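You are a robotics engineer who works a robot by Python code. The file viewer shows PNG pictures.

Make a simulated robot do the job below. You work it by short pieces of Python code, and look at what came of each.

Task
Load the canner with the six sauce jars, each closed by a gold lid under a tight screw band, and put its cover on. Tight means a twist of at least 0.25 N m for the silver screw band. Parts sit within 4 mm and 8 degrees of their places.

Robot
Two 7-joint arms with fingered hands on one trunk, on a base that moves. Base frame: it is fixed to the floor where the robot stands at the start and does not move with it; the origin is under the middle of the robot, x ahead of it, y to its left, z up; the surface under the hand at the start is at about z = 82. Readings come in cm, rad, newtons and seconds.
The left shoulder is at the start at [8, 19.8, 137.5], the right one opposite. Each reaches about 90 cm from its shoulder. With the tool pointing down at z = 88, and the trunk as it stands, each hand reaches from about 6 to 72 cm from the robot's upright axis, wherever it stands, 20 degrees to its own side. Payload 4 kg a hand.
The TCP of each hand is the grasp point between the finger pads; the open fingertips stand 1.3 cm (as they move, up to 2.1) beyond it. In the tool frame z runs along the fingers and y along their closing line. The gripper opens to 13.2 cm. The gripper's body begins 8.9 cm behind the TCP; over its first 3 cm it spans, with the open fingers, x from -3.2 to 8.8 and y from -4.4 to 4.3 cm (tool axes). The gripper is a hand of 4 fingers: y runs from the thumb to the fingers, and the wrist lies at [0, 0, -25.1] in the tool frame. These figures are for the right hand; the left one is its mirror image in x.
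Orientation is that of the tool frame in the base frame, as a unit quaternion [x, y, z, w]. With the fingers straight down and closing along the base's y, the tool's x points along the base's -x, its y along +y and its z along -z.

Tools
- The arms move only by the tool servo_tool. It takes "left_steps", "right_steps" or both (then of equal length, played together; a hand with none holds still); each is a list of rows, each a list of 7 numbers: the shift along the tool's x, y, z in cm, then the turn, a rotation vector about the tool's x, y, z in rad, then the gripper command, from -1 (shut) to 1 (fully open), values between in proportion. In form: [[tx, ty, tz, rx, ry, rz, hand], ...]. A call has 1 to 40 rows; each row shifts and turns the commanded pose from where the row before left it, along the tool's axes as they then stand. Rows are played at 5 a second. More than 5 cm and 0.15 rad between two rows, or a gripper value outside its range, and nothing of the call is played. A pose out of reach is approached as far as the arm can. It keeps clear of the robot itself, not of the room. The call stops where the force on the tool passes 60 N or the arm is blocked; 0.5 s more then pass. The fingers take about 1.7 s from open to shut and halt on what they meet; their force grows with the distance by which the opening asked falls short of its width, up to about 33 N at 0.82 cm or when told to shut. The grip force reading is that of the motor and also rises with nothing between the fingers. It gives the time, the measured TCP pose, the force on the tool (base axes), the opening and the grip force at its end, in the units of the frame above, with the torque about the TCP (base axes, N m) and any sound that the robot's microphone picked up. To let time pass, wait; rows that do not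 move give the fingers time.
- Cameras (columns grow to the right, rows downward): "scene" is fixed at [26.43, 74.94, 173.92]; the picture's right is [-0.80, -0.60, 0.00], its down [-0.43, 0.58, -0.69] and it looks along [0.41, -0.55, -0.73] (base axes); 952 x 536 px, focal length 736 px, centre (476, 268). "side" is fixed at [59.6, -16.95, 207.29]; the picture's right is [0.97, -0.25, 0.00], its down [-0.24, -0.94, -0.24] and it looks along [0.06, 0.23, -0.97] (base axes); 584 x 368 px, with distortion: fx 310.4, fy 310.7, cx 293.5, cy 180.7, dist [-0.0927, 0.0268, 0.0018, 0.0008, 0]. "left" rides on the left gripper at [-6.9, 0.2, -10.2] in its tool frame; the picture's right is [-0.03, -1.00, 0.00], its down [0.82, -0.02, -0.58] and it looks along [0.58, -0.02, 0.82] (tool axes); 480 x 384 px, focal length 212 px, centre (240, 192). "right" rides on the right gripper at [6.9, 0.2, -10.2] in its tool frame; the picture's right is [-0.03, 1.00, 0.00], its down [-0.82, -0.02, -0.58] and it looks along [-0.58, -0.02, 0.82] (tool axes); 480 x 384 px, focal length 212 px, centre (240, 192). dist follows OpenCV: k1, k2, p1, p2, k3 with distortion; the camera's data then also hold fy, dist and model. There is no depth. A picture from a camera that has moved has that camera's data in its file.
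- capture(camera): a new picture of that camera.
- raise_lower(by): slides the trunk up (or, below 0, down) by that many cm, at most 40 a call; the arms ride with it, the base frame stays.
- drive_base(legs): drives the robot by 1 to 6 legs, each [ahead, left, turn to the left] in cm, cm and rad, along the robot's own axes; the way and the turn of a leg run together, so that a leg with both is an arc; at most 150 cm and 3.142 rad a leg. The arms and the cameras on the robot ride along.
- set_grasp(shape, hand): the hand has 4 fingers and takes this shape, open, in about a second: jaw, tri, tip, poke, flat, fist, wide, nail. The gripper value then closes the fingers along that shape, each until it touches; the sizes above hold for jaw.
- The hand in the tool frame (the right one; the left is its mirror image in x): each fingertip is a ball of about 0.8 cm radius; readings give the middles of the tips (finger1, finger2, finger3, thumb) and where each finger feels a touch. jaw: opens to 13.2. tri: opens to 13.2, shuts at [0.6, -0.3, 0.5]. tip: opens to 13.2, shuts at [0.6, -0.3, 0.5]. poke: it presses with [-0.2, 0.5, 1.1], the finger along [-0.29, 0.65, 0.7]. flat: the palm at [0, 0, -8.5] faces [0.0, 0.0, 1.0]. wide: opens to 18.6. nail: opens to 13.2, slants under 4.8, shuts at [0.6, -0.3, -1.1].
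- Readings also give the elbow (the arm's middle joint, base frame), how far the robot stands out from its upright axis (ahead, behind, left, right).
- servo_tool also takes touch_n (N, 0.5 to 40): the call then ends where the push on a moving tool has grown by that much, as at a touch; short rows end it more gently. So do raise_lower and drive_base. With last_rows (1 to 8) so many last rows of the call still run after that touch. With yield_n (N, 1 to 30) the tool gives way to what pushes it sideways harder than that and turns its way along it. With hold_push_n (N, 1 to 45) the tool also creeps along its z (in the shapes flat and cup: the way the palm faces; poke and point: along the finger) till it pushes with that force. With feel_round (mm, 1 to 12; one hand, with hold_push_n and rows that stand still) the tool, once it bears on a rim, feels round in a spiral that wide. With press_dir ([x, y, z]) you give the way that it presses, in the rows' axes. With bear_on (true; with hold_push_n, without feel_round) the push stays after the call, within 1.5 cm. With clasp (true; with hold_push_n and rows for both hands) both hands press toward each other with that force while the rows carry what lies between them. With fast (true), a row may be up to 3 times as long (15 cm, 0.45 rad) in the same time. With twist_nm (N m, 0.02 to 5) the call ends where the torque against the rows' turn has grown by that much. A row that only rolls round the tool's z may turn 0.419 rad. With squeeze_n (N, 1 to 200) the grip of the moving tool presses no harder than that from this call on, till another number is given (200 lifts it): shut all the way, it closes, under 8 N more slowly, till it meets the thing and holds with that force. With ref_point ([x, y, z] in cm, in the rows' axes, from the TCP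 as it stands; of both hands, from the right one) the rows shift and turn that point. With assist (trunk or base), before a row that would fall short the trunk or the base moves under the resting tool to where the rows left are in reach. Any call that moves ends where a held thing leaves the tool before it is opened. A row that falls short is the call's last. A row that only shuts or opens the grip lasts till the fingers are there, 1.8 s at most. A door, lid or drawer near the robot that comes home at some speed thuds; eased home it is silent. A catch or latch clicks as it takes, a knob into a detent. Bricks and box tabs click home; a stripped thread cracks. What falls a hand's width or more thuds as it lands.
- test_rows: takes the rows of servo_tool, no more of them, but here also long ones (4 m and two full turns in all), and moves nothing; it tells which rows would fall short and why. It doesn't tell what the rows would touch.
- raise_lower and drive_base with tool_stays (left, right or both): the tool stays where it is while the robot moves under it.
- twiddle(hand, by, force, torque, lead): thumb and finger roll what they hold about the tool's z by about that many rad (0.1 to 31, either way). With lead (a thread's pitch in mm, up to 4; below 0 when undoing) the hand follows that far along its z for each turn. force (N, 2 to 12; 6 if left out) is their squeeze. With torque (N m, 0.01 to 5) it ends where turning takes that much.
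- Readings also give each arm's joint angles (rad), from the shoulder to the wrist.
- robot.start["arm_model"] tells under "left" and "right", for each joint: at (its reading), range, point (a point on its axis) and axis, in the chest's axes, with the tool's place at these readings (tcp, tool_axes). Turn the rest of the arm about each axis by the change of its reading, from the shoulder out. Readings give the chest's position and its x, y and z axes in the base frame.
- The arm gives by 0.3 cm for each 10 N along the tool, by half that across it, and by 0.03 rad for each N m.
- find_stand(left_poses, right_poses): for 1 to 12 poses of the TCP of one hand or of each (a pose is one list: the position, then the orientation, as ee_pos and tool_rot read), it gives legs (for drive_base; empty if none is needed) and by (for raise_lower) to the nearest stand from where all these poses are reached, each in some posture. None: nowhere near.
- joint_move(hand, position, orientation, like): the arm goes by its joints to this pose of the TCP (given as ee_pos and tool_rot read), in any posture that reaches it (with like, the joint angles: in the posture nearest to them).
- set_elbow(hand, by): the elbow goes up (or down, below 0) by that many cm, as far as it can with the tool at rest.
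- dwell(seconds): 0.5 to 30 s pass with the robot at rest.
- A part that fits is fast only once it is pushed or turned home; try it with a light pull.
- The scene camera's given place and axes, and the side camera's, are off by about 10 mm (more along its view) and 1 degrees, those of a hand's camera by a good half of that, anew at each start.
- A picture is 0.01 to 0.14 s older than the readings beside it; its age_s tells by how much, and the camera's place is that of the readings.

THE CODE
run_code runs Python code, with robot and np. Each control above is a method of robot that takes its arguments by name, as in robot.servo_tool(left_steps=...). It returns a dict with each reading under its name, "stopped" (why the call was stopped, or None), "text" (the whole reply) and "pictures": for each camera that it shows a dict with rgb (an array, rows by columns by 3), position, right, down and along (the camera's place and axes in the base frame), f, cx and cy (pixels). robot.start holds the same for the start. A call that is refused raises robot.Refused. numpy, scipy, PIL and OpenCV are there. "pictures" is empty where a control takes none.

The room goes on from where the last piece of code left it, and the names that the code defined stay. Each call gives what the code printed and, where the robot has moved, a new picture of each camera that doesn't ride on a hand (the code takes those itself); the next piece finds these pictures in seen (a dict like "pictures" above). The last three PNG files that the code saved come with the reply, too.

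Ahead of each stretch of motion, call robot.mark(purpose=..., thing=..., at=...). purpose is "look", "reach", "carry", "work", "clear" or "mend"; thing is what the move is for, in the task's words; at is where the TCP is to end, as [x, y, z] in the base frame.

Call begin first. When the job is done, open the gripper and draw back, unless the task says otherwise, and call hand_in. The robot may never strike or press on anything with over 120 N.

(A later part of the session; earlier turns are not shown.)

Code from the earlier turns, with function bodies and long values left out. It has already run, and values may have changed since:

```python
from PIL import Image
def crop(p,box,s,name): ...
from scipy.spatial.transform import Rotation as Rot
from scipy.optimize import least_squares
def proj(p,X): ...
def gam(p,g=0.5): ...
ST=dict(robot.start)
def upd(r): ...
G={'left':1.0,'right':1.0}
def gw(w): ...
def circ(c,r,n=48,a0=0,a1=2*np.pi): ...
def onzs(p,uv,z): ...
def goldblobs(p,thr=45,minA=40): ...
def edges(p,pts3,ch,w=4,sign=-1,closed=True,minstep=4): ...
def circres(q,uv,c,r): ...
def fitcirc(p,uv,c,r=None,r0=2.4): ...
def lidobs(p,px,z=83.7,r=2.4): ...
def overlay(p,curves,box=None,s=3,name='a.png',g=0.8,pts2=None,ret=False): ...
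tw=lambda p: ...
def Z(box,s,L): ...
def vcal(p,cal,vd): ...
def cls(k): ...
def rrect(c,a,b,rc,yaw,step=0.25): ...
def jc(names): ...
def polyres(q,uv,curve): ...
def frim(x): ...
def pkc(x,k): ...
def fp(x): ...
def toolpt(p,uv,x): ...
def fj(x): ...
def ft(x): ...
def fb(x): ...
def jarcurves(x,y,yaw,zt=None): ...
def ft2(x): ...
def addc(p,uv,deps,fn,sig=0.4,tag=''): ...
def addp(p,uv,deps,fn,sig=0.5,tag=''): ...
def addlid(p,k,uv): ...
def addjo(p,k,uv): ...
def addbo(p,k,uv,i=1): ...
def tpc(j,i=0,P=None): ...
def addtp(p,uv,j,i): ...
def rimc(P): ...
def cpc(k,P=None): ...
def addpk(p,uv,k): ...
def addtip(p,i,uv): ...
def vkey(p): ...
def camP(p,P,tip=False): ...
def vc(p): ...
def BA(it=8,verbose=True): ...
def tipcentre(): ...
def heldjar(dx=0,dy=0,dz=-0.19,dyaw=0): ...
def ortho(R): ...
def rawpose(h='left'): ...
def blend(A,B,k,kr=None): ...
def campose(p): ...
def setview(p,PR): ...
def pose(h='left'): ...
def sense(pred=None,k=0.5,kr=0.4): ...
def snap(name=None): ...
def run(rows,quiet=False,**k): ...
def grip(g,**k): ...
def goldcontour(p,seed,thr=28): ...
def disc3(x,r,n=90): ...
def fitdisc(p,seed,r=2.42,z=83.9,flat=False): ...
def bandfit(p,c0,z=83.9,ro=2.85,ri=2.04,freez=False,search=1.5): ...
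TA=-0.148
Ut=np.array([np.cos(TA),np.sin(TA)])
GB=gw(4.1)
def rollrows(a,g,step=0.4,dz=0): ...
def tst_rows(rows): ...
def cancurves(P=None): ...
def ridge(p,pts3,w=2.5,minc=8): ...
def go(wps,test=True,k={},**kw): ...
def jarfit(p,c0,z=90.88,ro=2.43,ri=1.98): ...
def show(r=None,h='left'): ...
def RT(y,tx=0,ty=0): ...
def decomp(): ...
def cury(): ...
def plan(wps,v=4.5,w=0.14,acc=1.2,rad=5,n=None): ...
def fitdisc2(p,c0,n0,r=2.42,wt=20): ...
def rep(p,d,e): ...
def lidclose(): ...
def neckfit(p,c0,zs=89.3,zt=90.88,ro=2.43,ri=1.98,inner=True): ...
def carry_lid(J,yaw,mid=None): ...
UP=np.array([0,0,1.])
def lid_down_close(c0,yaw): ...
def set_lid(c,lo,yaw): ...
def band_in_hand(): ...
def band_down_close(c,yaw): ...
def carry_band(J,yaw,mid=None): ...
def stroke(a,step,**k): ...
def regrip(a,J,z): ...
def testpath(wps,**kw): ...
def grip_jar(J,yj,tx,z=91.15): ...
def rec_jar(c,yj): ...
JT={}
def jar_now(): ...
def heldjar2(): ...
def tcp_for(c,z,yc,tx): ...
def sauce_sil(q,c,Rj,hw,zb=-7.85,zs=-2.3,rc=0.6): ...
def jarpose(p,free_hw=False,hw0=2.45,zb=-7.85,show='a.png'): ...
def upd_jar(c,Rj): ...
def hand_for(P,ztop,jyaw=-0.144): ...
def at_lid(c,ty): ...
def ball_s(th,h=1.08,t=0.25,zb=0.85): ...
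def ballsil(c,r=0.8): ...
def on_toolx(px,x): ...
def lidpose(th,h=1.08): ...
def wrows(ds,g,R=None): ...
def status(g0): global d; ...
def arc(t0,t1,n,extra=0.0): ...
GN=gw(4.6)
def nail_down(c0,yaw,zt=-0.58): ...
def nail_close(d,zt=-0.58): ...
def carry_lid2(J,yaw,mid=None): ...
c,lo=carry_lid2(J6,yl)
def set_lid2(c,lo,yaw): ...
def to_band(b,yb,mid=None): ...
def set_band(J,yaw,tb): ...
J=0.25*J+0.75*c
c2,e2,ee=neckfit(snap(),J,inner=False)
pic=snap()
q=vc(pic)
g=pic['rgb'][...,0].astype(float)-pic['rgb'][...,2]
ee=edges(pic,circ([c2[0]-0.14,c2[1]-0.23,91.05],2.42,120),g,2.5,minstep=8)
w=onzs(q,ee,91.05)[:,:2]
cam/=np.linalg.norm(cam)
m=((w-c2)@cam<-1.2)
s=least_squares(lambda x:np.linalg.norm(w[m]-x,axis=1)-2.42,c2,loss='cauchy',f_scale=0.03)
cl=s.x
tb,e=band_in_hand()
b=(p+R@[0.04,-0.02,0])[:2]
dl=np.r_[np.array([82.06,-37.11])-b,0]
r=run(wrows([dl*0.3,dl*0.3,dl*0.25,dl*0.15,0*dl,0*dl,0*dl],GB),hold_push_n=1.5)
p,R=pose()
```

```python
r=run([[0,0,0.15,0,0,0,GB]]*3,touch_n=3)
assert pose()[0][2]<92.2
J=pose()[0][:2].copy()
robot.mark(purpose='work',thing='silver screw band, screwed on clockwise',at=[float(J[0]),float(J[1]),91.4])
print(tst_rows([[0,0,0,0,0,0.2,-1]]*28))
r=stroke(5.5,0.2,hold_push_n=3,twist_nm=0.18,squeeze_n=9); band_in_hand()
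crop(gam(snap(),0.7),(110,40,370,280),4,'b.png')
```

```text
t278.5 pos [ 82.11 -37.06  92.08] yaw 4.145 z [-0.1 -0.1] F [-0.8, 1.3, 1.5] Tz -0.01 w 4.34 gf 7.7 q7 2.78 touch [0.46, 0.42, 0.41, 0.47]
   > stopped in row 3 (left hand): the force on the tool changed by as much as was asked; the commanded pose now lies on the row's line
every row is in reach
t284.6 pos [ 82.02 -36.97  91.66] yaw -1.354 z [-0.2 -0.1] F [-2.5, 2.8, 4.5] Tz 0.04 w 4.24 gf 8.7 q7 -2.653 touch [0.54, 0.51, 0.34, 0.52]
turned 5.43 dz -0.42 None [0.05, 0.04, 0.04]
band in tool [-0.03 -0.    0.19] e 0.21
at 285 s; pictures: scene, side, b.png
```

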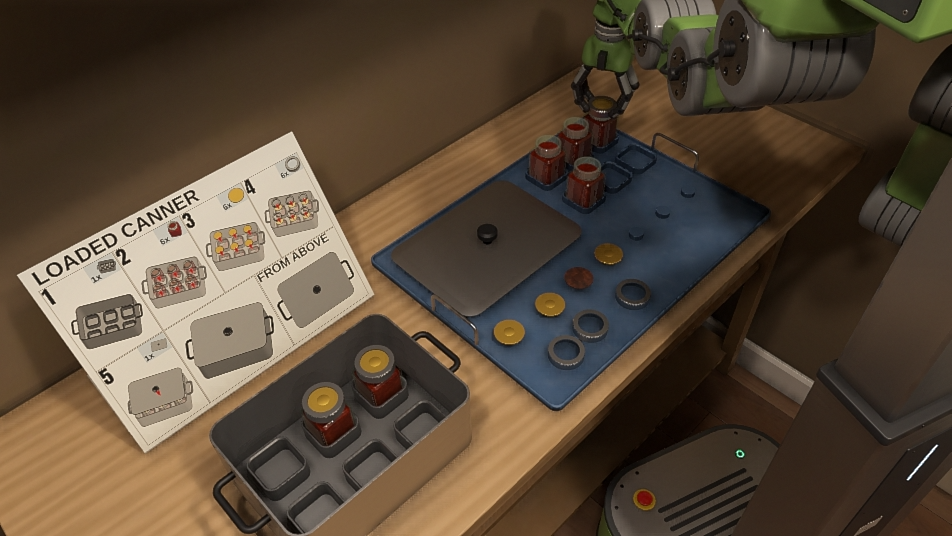

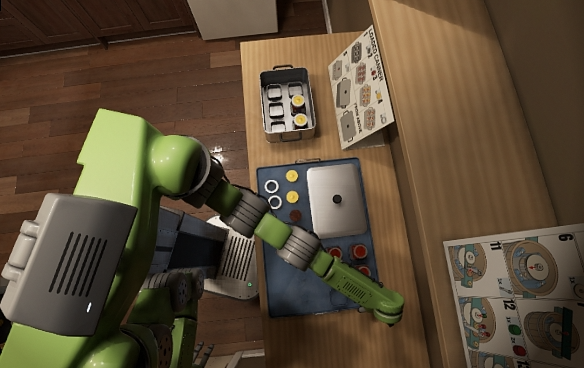

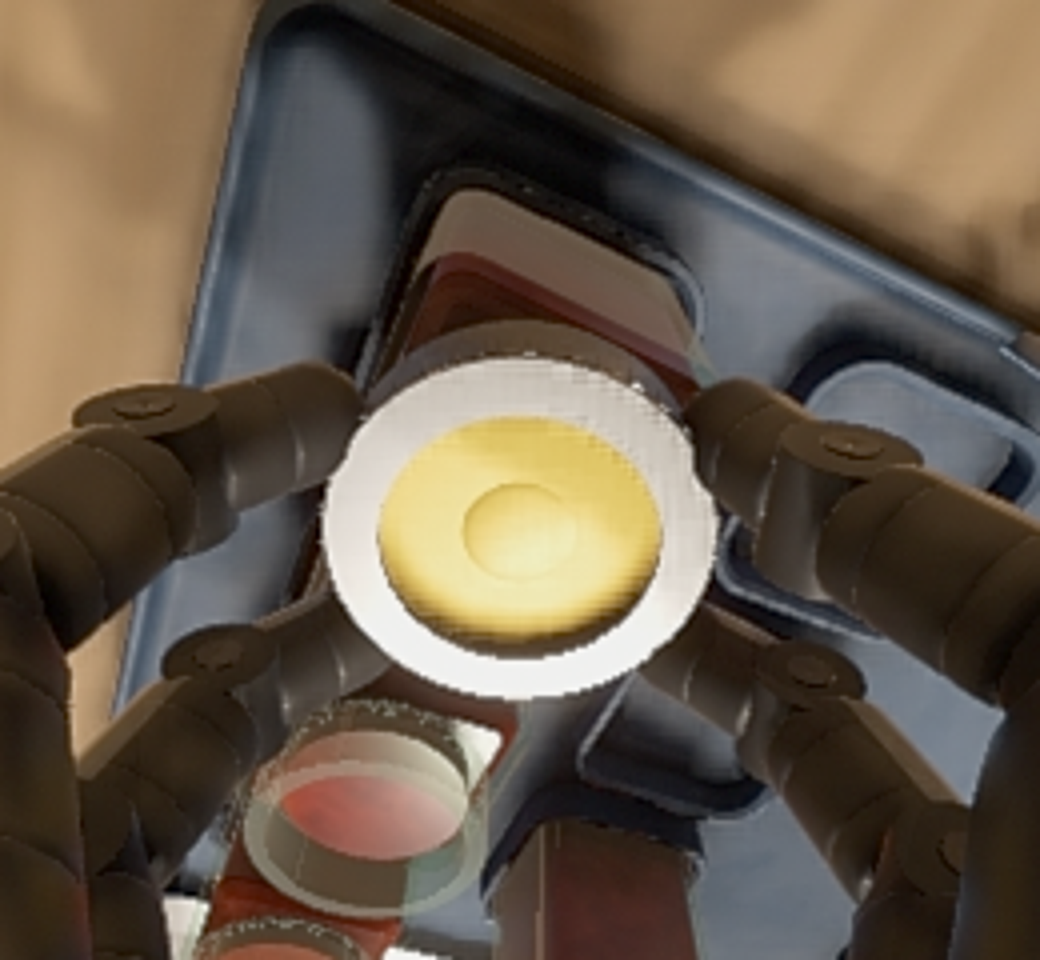

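```python
def finish_band(J,back=5.2):
    r=regrip(back,J,91.5)
    r=stroke(min(back-0.2,4.8),0.12,hold_push_n=3,twist_nm=0.3,squeeze_n=16)
    assert r['stopped'] and 'torque' in r['stopped']
    y0=cury(); r=run([[0,0,0,0,0,0.02,-1.0] for _ in range(16)],twist_nm=0.38,squeeze_n=20); print(r['stopped'],'%.3f'%(y0-cury()),r['left_wrist_torque'])
    d,e=fitdisc2(snap(),np.r_[J,91.15],UP,r=2.04); rep(snap(),d,e)
    overlay(snap(),jarcurves(d[0],d[1],-0.19,90.88)[1:],(150,70,330,250),5,'a.png',0.6)
    return d
J=np.array([81.98,-36.98])
d=finish_band(J,5.25)
```

```text
t290.4 pos [ 82.05 -37.03  91.49] yaw 3.900 z [-0.1  0. ] F [0.3, 0.0, -0.6] Tz 0.0 w 5.25 gf 0.0 q7 2.56 touch None
t291.5 pos [ 82.08 -37.05  91.48] yaw 3.902 z [-0.1  0.2] F [-0.1, 0.1, -0.2] Tz 0.0 w 4.35 gf 16.3 q7 2.559 touch [0.55, 0.49, 0.48, 0.43]
t299.4 pos [ 81.85 -36.79  91.15] yaw -0.398 z [-0.7  0.1] F [-2.0, 2.7, 3.0] Tz -0.03 w 4.21 gf 16.2 q7 -1.696 touch [0.55, 0.5, 0.37, 0.54]
   > stopped in row 38 (left hand): the torque grew by the amount asked; the commanded pose is now the measured one
turned 4.25 dz -0.33 stopped in row 38 (left hand): the torque grew by the amount asked; the commanded pose is now the measured one [0.05, 0.05, -0.03]
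t301.0 pos [ 81.88 -36.85  91.14] yaw -0.464 z [-0.6  0.3] F [-1.8, 1.6, 2.0] Tz 0.32 w 4.2 gf 19.7 q7 -1.763 touch [0.55, 0.32, 0.37, 0.5]
   > stopped in row 5 (left hand): the torque grew by the amount asked; the commanded pose is now the measured one
stopped in row 5 (left hand): the torque grew by the amount asked; the commanded pose is now the measured one 0.067 [-0.03, 0.01, 0.32]
lid [ 82.03 -37.05  91.13] tilt [ 0.23 -0.01] e0.07 in tool [-0.23 -0.1   0.  ] n [ 0.3 -0.2]
at 301 s; pictures: scene, side, a.png
```

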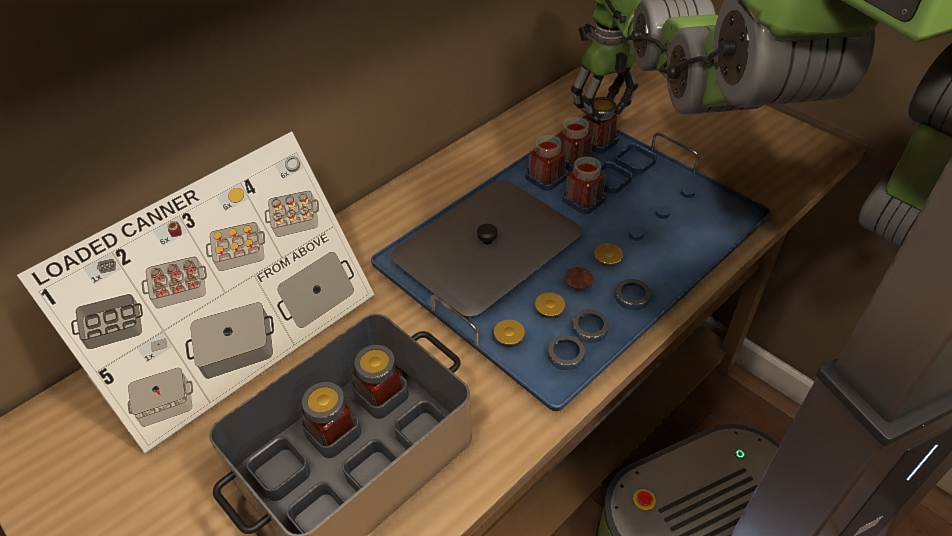

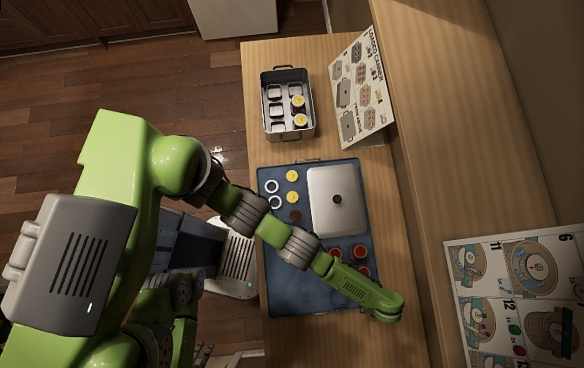

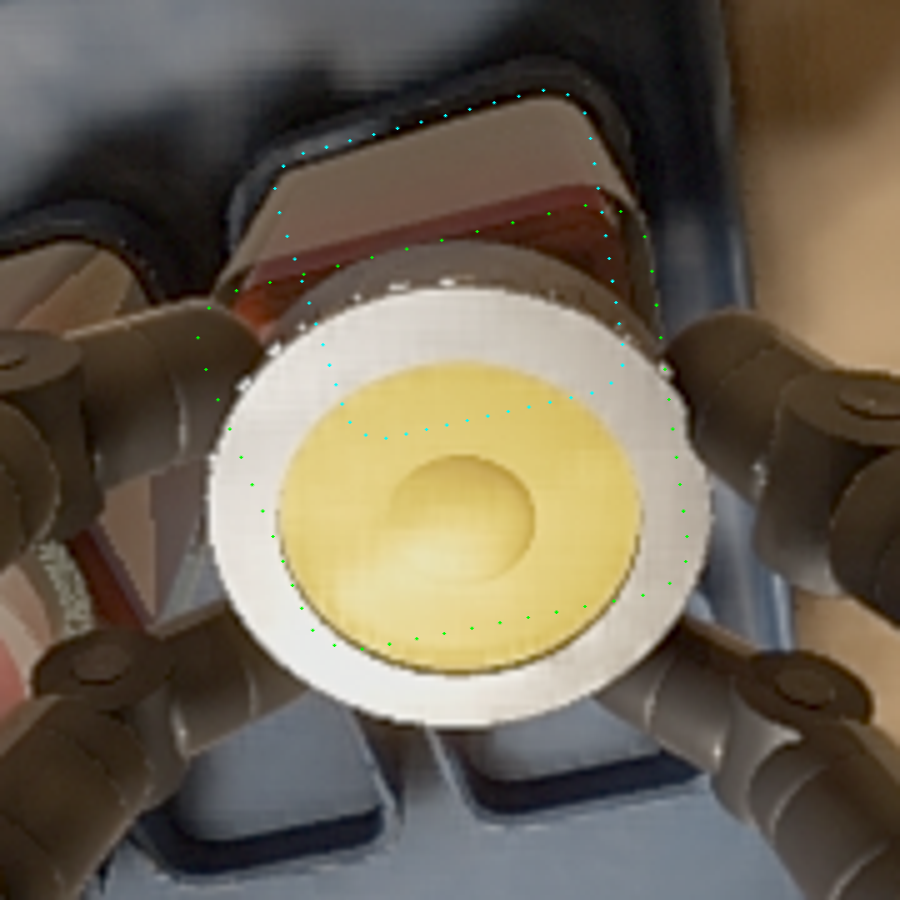

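```python
NM=cpc('NM'); print(NM)
p=pose()[0]; y=cury(); yc=y+0.03+np.pi+0.046
WP=[[82.0,-37.02,93.2,y+0.035,-1],[82.0,-37.0,103.3,y+0.2,-1],[80.5,8,103.5,(y+yc)/2+0.2,-1],[NM[0],NM[1],103.3,yc,-1]]
print(testpath(WP+[[NM[0],NM[1],91.1,yc,-1]],rad=[0.5,3,16,1]),len(plan(WP,v=4.2,acc=0.6,rad=[0.5,3,16],w=0.145)))
```

```text
[68.05 45.71 85.37]
every row is in reach 32
at 301 s; pictures: scene, side
```

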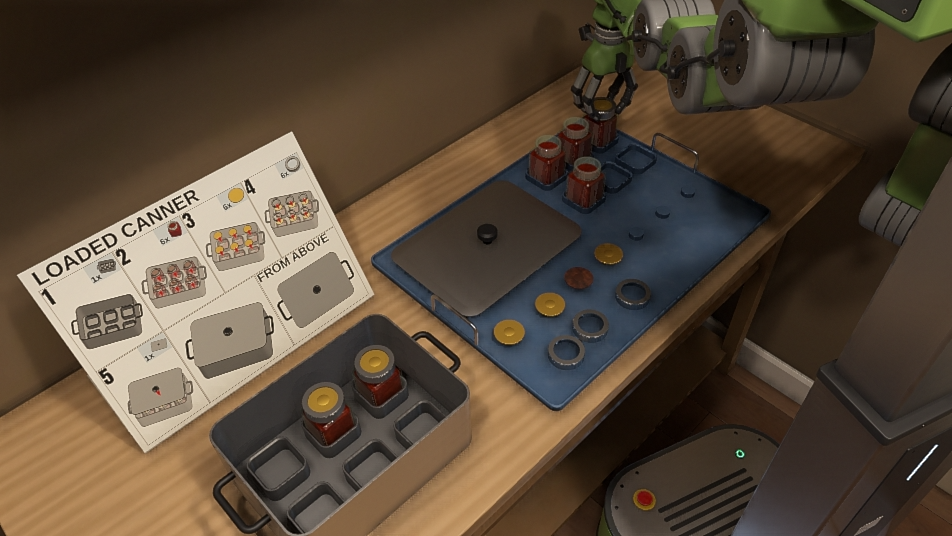

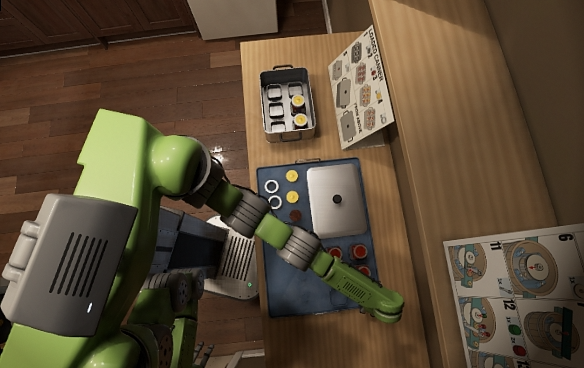

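```python
rec_jar([82.03,-37.05],-0.19)
robot.mark(purpose='carry',thing='closed sauce jar into the canner',at=[float(NM[0]),float(NM[1]),91.1])
x,yy=p[0]-0.03,p[1]+0.03
WP=[[x,yy,p[2]+0.25,y+0.06,-1],[x,yy,93.2,y+0.07,-1],[x,yy,103.3,y+0.2,-1],[80.5,8,103.5,(y+yc)/2+0.2,-1],[NM[0],NM[1],103.3,yc,-1]]
r=go(WP,v=4.2,acc=0.6,rad=[0.1,0.5,3,16],w=0.145,k=dict(squeeze_n=16))
a=overlay(snap(),heldjar2()+cancurves(),(70,0,410,290),3.2,g=0.6,ret=True); Image.fromarray(a).save('b.png')
c,Rj,x=jarpose(snap(),False,2.49,-7.56)
```

```text
t308.5 pos [ 68.1   45.75 103.34] yaw 2.752 z [-0.2  0.1] F [0.4, 0.3, -4.1] Tz 0.05 w 4.16 gf 16.3 q7 -0.848 touch [0.51, 0.51, 0.51, 0.48]
roll -0.002 dyaw -0.032 hw 2.43 zb -7.23 e 0.18 n 65 axis [ 0.01 -0.    1.  ] yaw 2.995 top [ 67.91  45.97 103.  ] bottom [67.84 45.97 94.75]
at 309 s; pictures: scene, side, b.png, a.png
```

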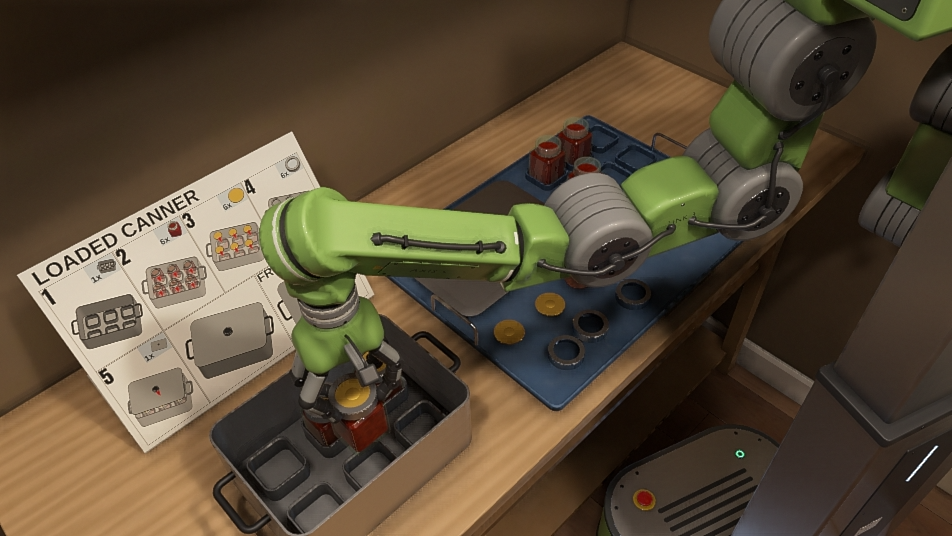

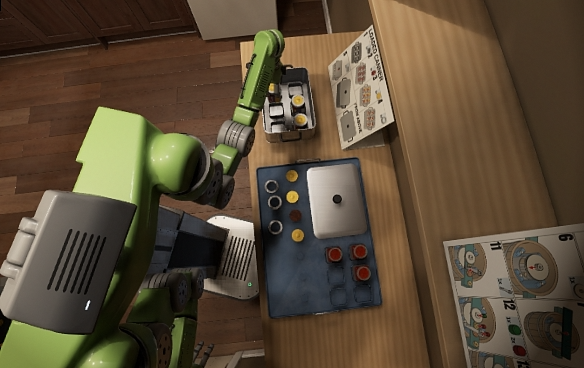

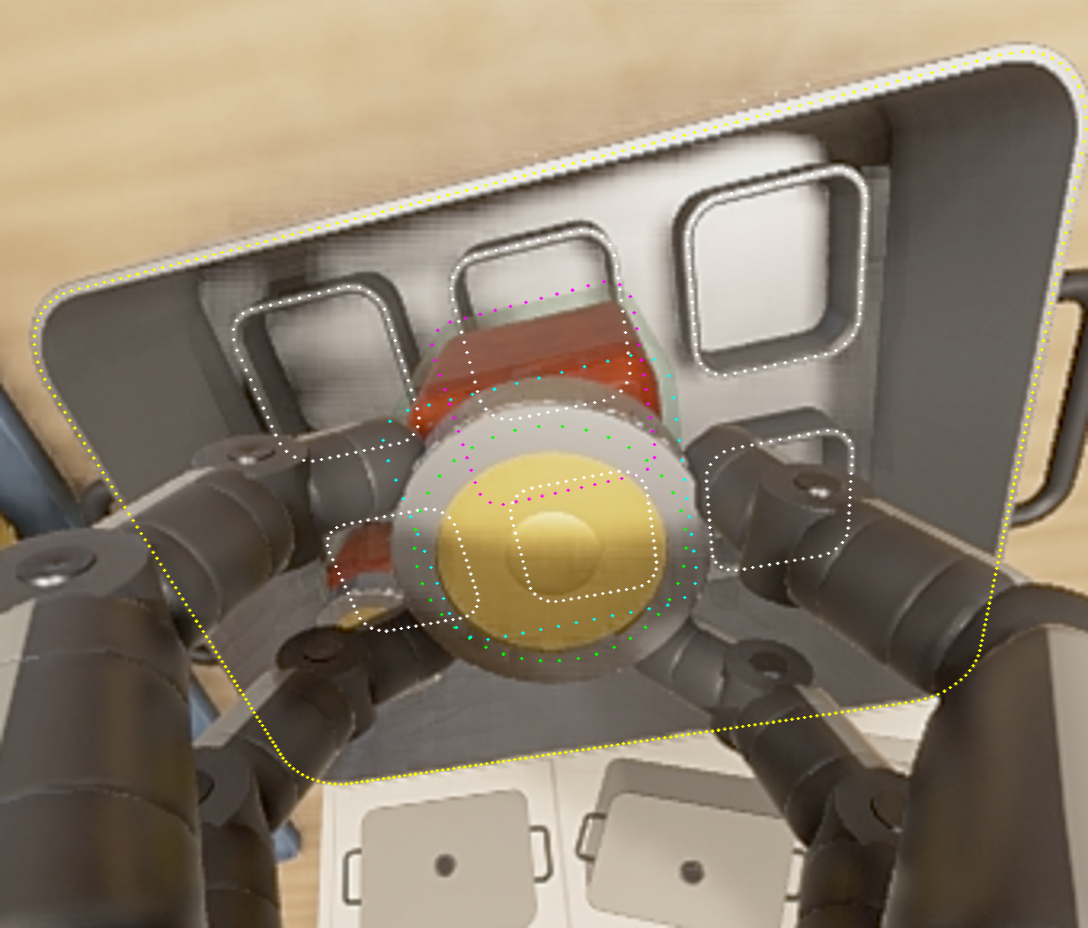

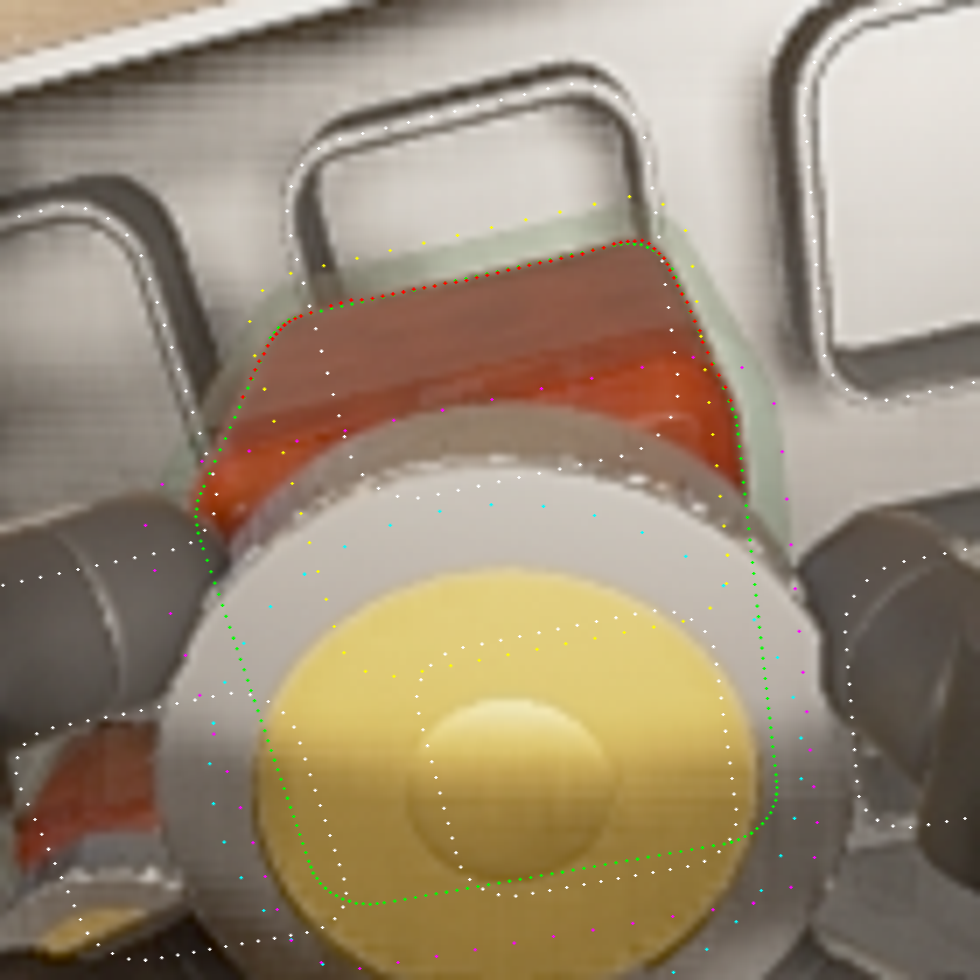

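```python
def jarpose2(p,show='a.png',hw=2.48,zb=-7.5):
    q=vc(p); pp,R=pose(); d,e=fitdisc2(p,pp,UP,r=2.04); top=d[:3]
    a=p['rgb'].astype(float); red=100*(a[...,0]-a[...,1])/(a[...,0]+a[...,1]+10)
    R0=R@JT['R']
    def model(x):
        Rj=Rot.from_rotvec(R@np.r_[x[0],x[2],0]).as_matrix()@R0@Rot.from_euler('z',x[1]).as_matrix()
        return top-Rj@[0,0,0.25],Rj
    x=np.zeros(3)
    for w in (4,2.5,2):
        c,Rj=model(x); P,uv=sauce_sil(q,c,Rj,hw,zb)
        Pd=np.vstack([np.linspace(P[i],P[(i+1)%len(P)],max(2,int(np.linalg.norm(uv[(i+1)%len(P)]-uv[i])/1.5)),endpoint=False) for i in range(len(P))])
        ee=edges(p,Pd,red,w,0,minstep=6); ee=ee[ee[:,1]<proj(q,top[None])[0,1]-57]
        s=least_squares(lambda x:polyres(q,ee,sauce_sil(q,*model(x),hw,zb)[0]),x,loss='cauchy',f_scale=0.4); x=s.x
    c,Rj=model(x)
    print('roll %.3f dyaw %.3f pitch %.3f e %.2f n %d'%(*x,np.median(abs(s.fun)),len(ee)),'axis',np.round(Rj[:,2]*100,1),'yaw %.3f'%np.arctan2(Rj[1,0],Rj[0,0]),'top',c,'bottom',c-8.26*Rj[:,2])
    if show: overlay(p,[Pd]+[x_@Rj.T+c for x_ in jarcurves(0,0,0,0)]+cancurves()[1:],(170,60,310,200),7,show,0.6,pts2=ee)
    return c,Rj,x
c,Rj,x=jarpose2(snap(),None); upd_jar(c,Rj); jy=-0.144+np.pi
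w1=hand_for(NM,98.5,jy); w2=hand_for(NM,94.45,jy); print(np.round(w2,3))
r=go([w1,w2],v=2.5,acc=0.6,rad=2)
c,Rj,x=jarpose2(snap()); print(NM)
```

```text
roll -0.003 dyaw -0.025 pitch 0.016 e 0.19 n 65 axis [ -0.6   0.5 100. ] yaw 3.001 top [ 67.92  45.97 103.  ] bottom [67.96 45.92 94.75]
[68.24 45.49 94.79  2.75 -1.    0.   -0.01]
t311.3 pos [68.3  45.45 94.77] yaw 2.749 z [-0.8  0.5] F [0.2, -0.1, -4.3] Tz 0.03 w 4.13 gf 15.9 q7 -0.644 touch [0.56, 0.46, 0.54, 0.53]
roll -0.010 dyaw -0.012 pitch 0.004 e 0.09 n 29 axis [  0.1   1.2 100. ] yaw 2.987 top [68.1  45.66 94.43] bottom [68.09 45.57 86.17]
[68.05 45.71 85.37]
at 311 s; pictures: scene, side, a.png
```

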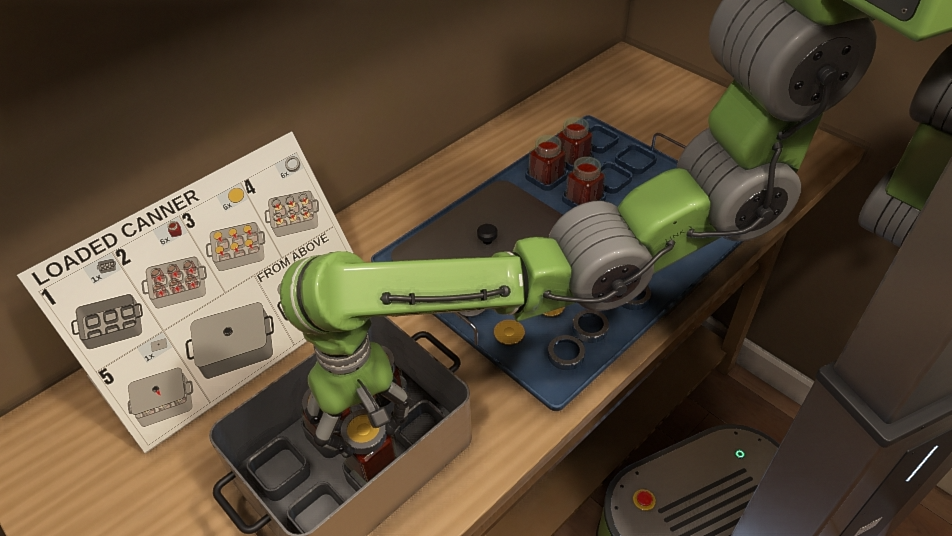

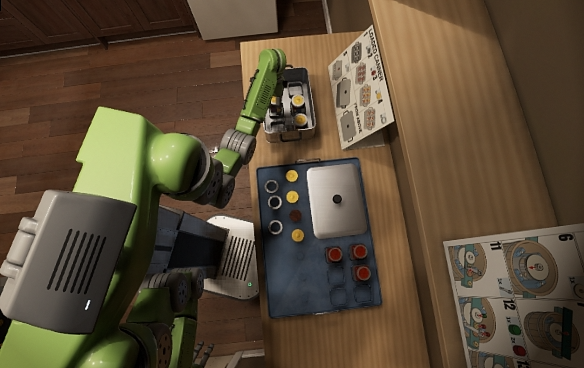

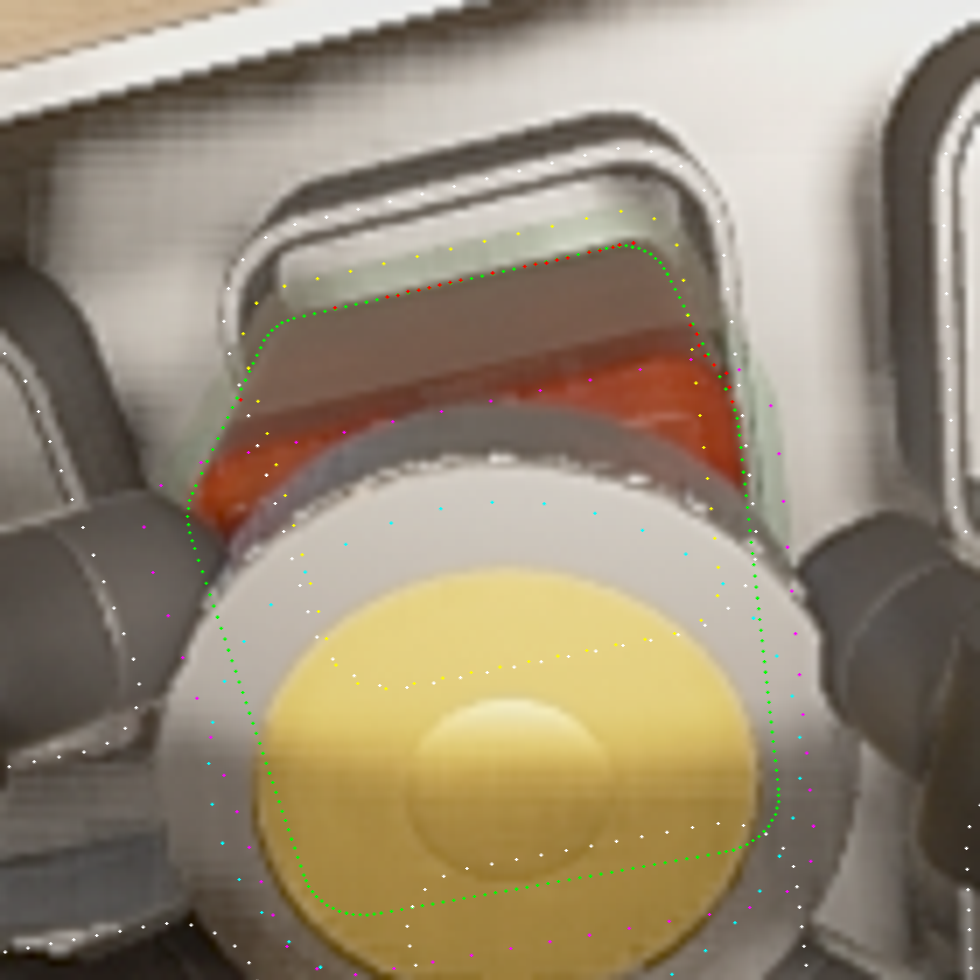

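```python
def insert(P,jy):
    w1=hand_for(P,93.9,jy); w2=hand_for(P,90.6,jy)
    r=go([w1,w2],v=0.5,rad=0.2,k=dict(touch_n=5)); z=jar_now()[0][2]; print('jar rim z',z,jar_now()[0])
    Image.fromarray(gam(snap(),0.7)).resize((960,768),Image.BICUBIC).save('a.png')
    return z
z=insert(NM[:2]+0.03*Ut[:2],jy)
```

```text
t313.4 pos [68.25 45.51 91.05] yaw 2.749 z [-0.9  0.5] F [0.7, 0.7, -1.1] Tz 0.02 w 4.15 gf 15.8 q7 -0.557 touch [0.46, 0.55, 0.55, 0.58]
jar rim z 90.70987583131058 [68.06 45.73 90.71]
at 313 s; pictures: scene, side, a.png
```

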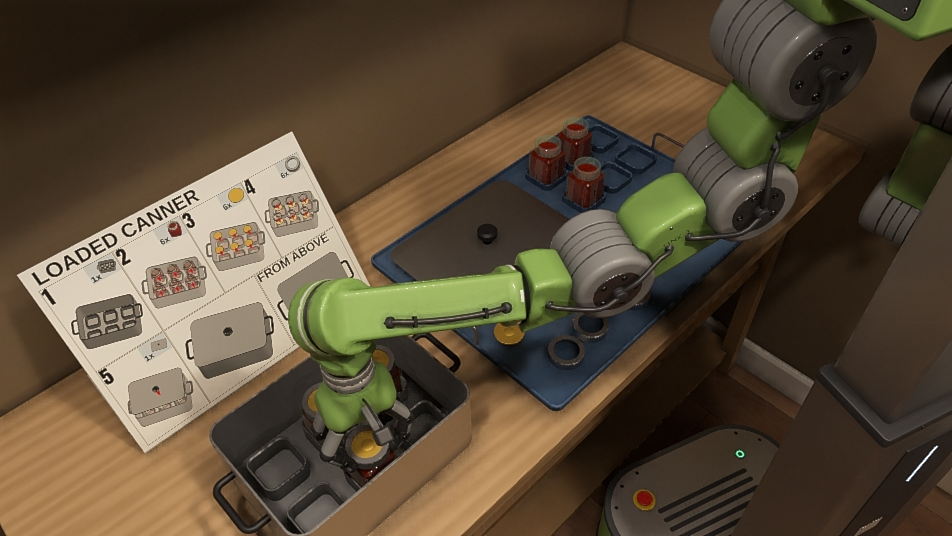

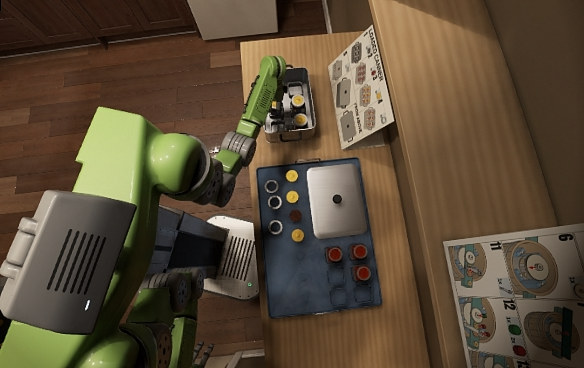

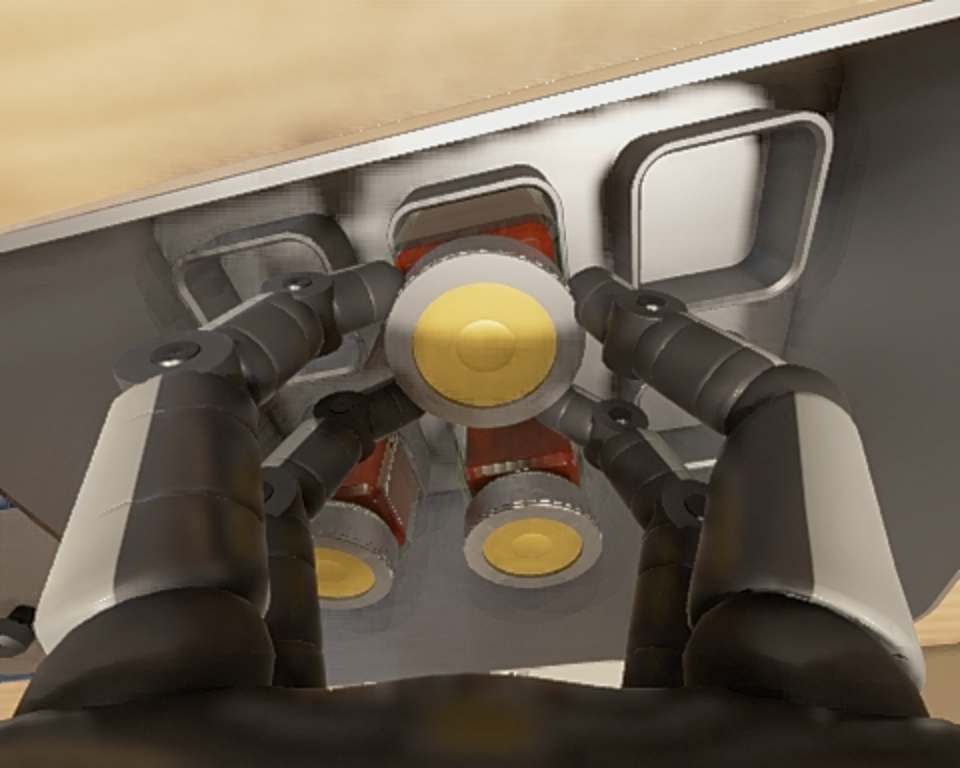

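```python
def to_lid(Lp,yl,mids,g0):
    robot.mark(purpose='reach',thing='gold lid',at=[float(Lp[0]),float(Lp[1]),83.4])
    p=pose()[0]; y,tx,ty=decomp(); n=len(mids)
    w=[[p[0],p[1],97.5,y,g0,tx,ty]]+[[m[0],m[1],m[2],y+(yl-y)*(i+1)/(n+1),gw(9),0,0] for i,m in enumerate(mids)]+[[Lp[0],Lp[1],91.0,yl,1.0],[Lp[0],Lp[1],88.5,yl,1.0]]
    r=go(w,v=4.4,acc=0.9,rad=[3]+[14]*n+[2.0],k=dict(squeeze_n=12))
    r=upd(robot.set_grasp(shape='nail',hand='left')); G['left']=1.0; sense()
    d,e=fitdisc2(snap(),np.r_[Lp,83.96],UP); rep(snap(),d,e); assert e<0.3 and np.linalg.norm(d[:2]-Lp)<0.8
    r=go([[d[0],d[1],86.6,yl,GN],[d[0],d[1],84.9,yl,GN]],v=0.7,rad=0.3)
    if abs(r['left_width']-4.5)>0.45: r=grip(GN)
    d,e=fitdisc2(snap(),d[:3],UP); rep(snap(),d,e)
    overlay(snap(),[disc3(d,2.42)],None,2.2,'a.png',0.6)
    return d
robot.mark(purpose='clear',thing='closed sauce jar, now in the canner',at=[68.2,45.5,97.5])
r=grip(gw(5.6))
d,e=fitdisc2(snap(),pose()[0],UP,r=2.04); rep(snap(),d,e)
yl=3.4; LC=np.array([63.37,-9.08])
d=to_lid(LC,yl,[[77,8,97.5]],gw(5.6))
```

```text
t314.7 pos [68.29 45.47 91.06] yaw 2.750 z [-1.   0.5] F [-1.0, -0.5, -0.5] Tz -0.03 w 5.74 gf 0.0 q7 -0.553 touch None
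lid [68.08 45.78 91.09] tilt [0.22 1.53] e0.08 in tool [-0.31 -0.2  -0.02] n [ 0.9 -0.4]
t319.9 pos [63.25 -9.03 88.46] yaw 3.398 z [ 0.2 -0.1] F [-0.2, -0.3, 0.1] Tz -0.01 w 13.19 gf 0.1 q7 1.511 touch None
lid [63.27 -9.07 84.  ] tilt [ 0.02 -0.23] e0.13 in tool [0.09 0.11 4.42] n [0.1 0.1]
t322.5 pos [63.25 -9.16 84.88] yaw 3.400 z [0.  0.2] F [0.6, 0.2, 0.2] Tz 0.03 w 5.44 gf 0.1 q7 1.635 touch None
t323.0 pos [63.27 -9.18 84.84] yaw 3.400 z [0.  0.3] F [0.5, 0.7, -1.1] Tz -0.02 w 4.75 gf 0.1 q7 1.637 touch None
lid [63.3  -9.14 83.96] tilt [ 0.38 -0.72] e0.15 in tool [ 0.03 -0.03  0.88] n [-0.7 -0. ]
at 323 s; pictures: scene, side, a.png
```

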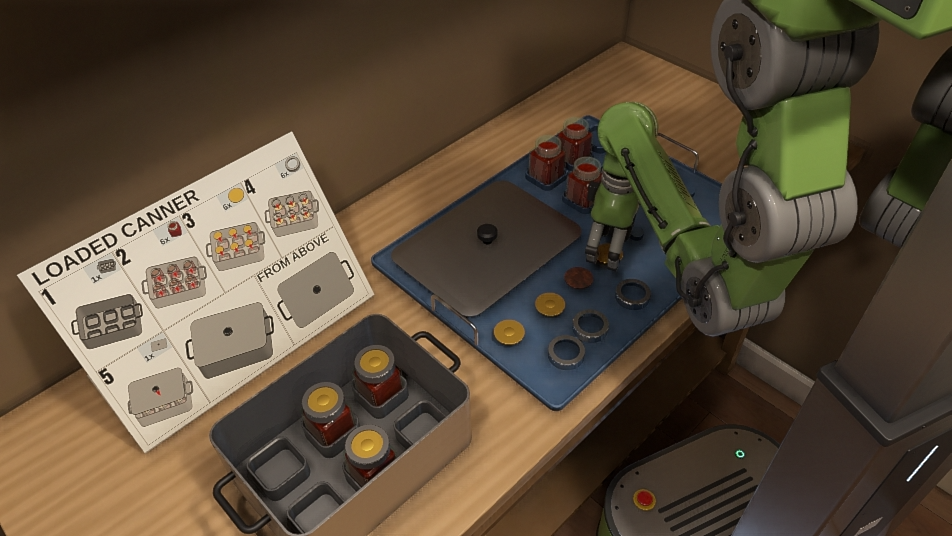

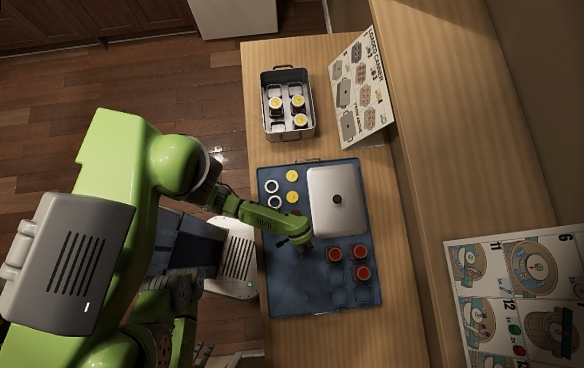

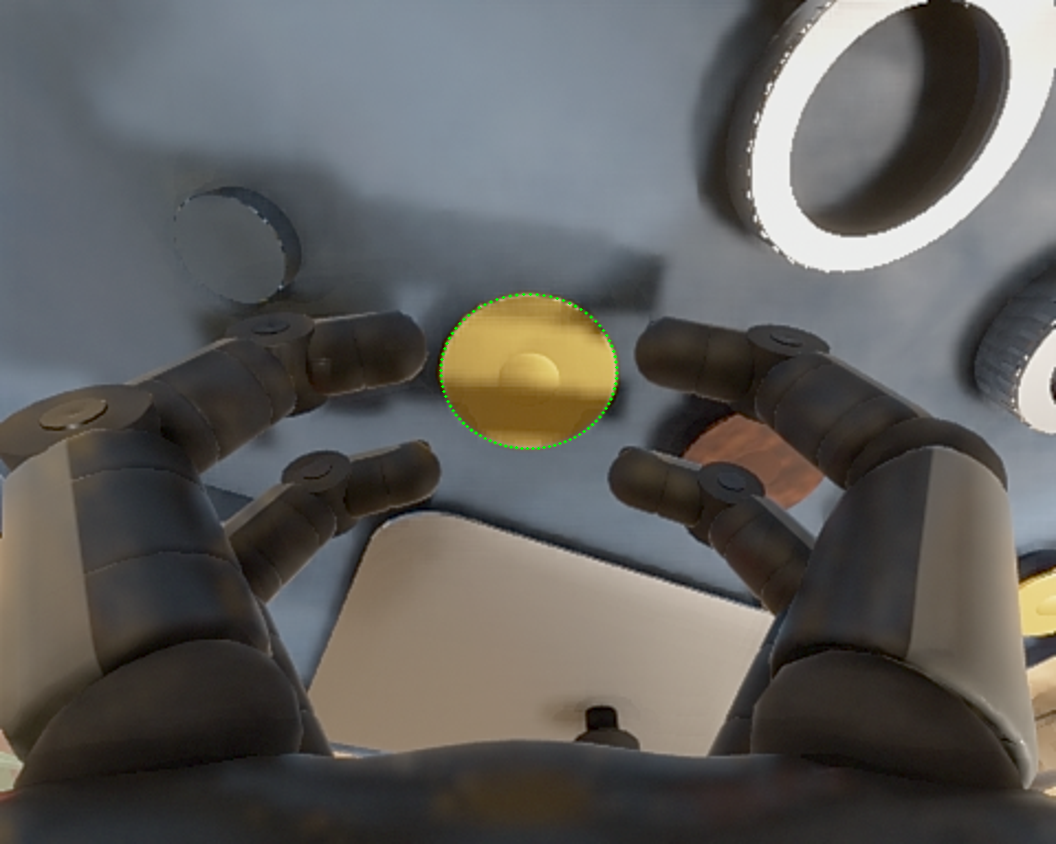

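```python
def nail_pick(d,yl):
    d=nail_down(d,yl)
    d=nail_close(d)
    p,R=pose(); t=R.T@(d[:3]-p)
    assert 2.75<ST['left_width']<3.4 and ST['left_grasp_force']>2.5 and np.hypot(d[3],d[4])<0.05 and -0.75<t[2]<-0.3
    return d
d=nail_pick(d,yl)
```

```text
lid [63.3  -9.14 83.96] tilt [ 0.39 -0.75] e0.14 in tool [ 0.03 -0.03  0.88] n [-0.8  0. ]
t324.3 pos [63.25 -9.17 83.38] yaw 3.400 z [-0.1  0. ] F [0.0, 0.1, 0.4] Tz 0.0 w 4.75 gf 0.0 q7 1.676 touch None
lid [63.31 -9.09 83.96] tilt [ 0.14 -0.81] e0.13 in tool [ 0.07 -0.07 -0.58] n [-0.9 -0.1]
t325.9 pos [63.26 -9.12 83.4 ] yaw 3.400 z [-0.2  0.1] F [0.3, -0.3, 2.2] Tz 0.0 w 2.98 gf 4.9 q7 1.674 touch [-0.58, -0.55, -0.46, -0.51]
lid [63.2  -9.08 83.89] tilt [-0.07 -0.31] e0.16 in tool [-0.04 -0.06 -0.49] n [-0.4 -0.2]
[[-1.8, 2.26, -1.04], [1.84, 2.17, -1.09], [1.74, -2.24, -1.11], [-1.89, -2.39, -1.06]] [[-1.45, 1.81, -0.58], [1.59, 1.64, -0.55], [1.48, -1.9, -0.46], [-1.52, -1.98, -0.51]]
at 326 s; pictures: scene, side, a.png
```

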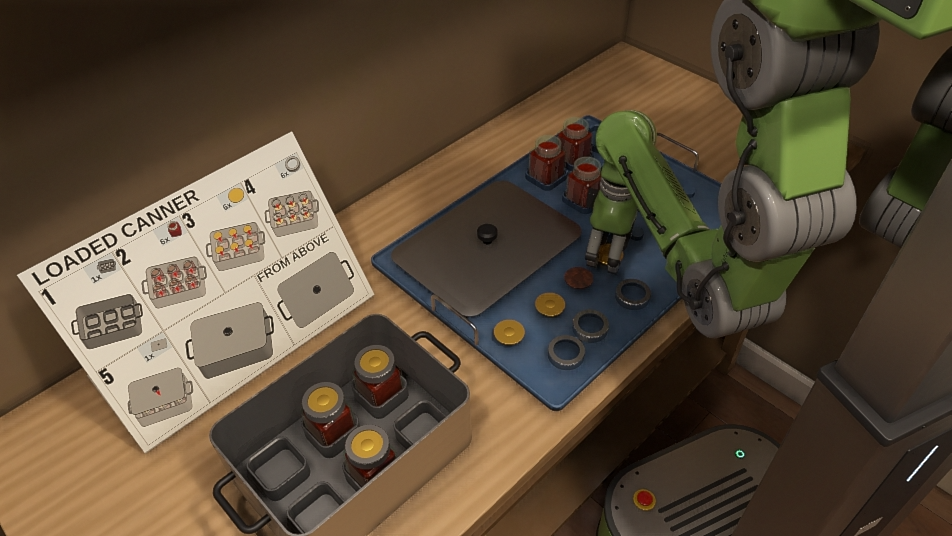

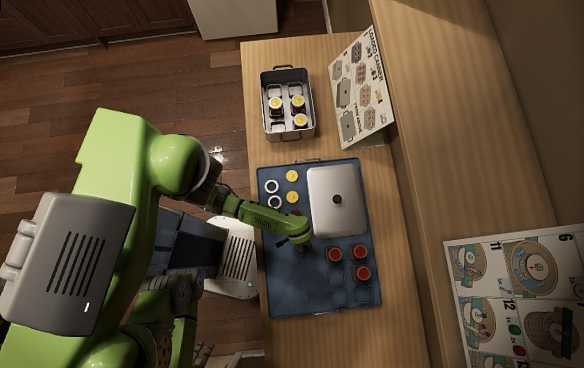

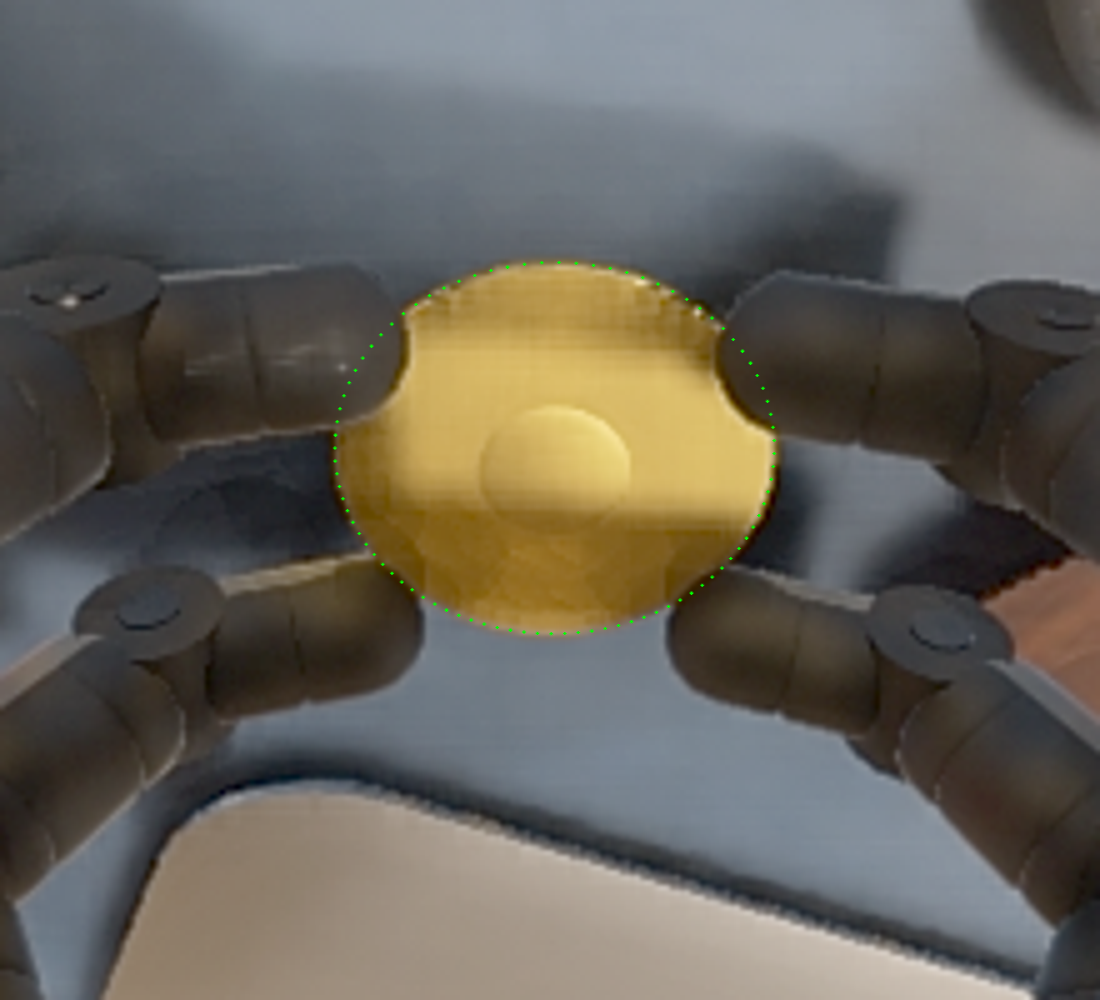

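```python
J5=np.array([83.05,-29.15]); yl=3.6
c,lo=carry_lid2(J5,yl); print(c,lo)
```

```text
t329.6 pos [ 83.15 -29.11  93.1 ] yaw 3.600 z [ 0.1 -0.1] F [0.3, 0.1, -0.8] Tz -0.01 w 2.91 gf 4.9 q7 1.955 touch [-0.48, -0.42, -0.43, -0.43]
lid [ 83.22 -28.9   93.3 ] tilt [ 5.01 -7.71] e0.12 in tool [ 0.16 -0.16 -0.2 ] n [-9.1  1.1]
Traceback (most recent call last):
  File "code146", line 2, in <module>
    c,lo=carry_lid2(J5,yl); print(c,lo)
         ~~~~~~~~~~^^^^^^^
  File "code128", line 6, in carry_lid2
    p,R=pose(); d,e=fitdisc2(snap(),p+R@[0.03,0,-0.45],UP,wt=3); rep(snap(),d,e); assert e<0.35 and np.hypot(d[3],d[4])<0.1
                                                                                         ^^^^^^^^^^^^^^^^^^^^^^^^^^^^^^^^^^
AssertionError
at 330 s; pictures: scene, side
```

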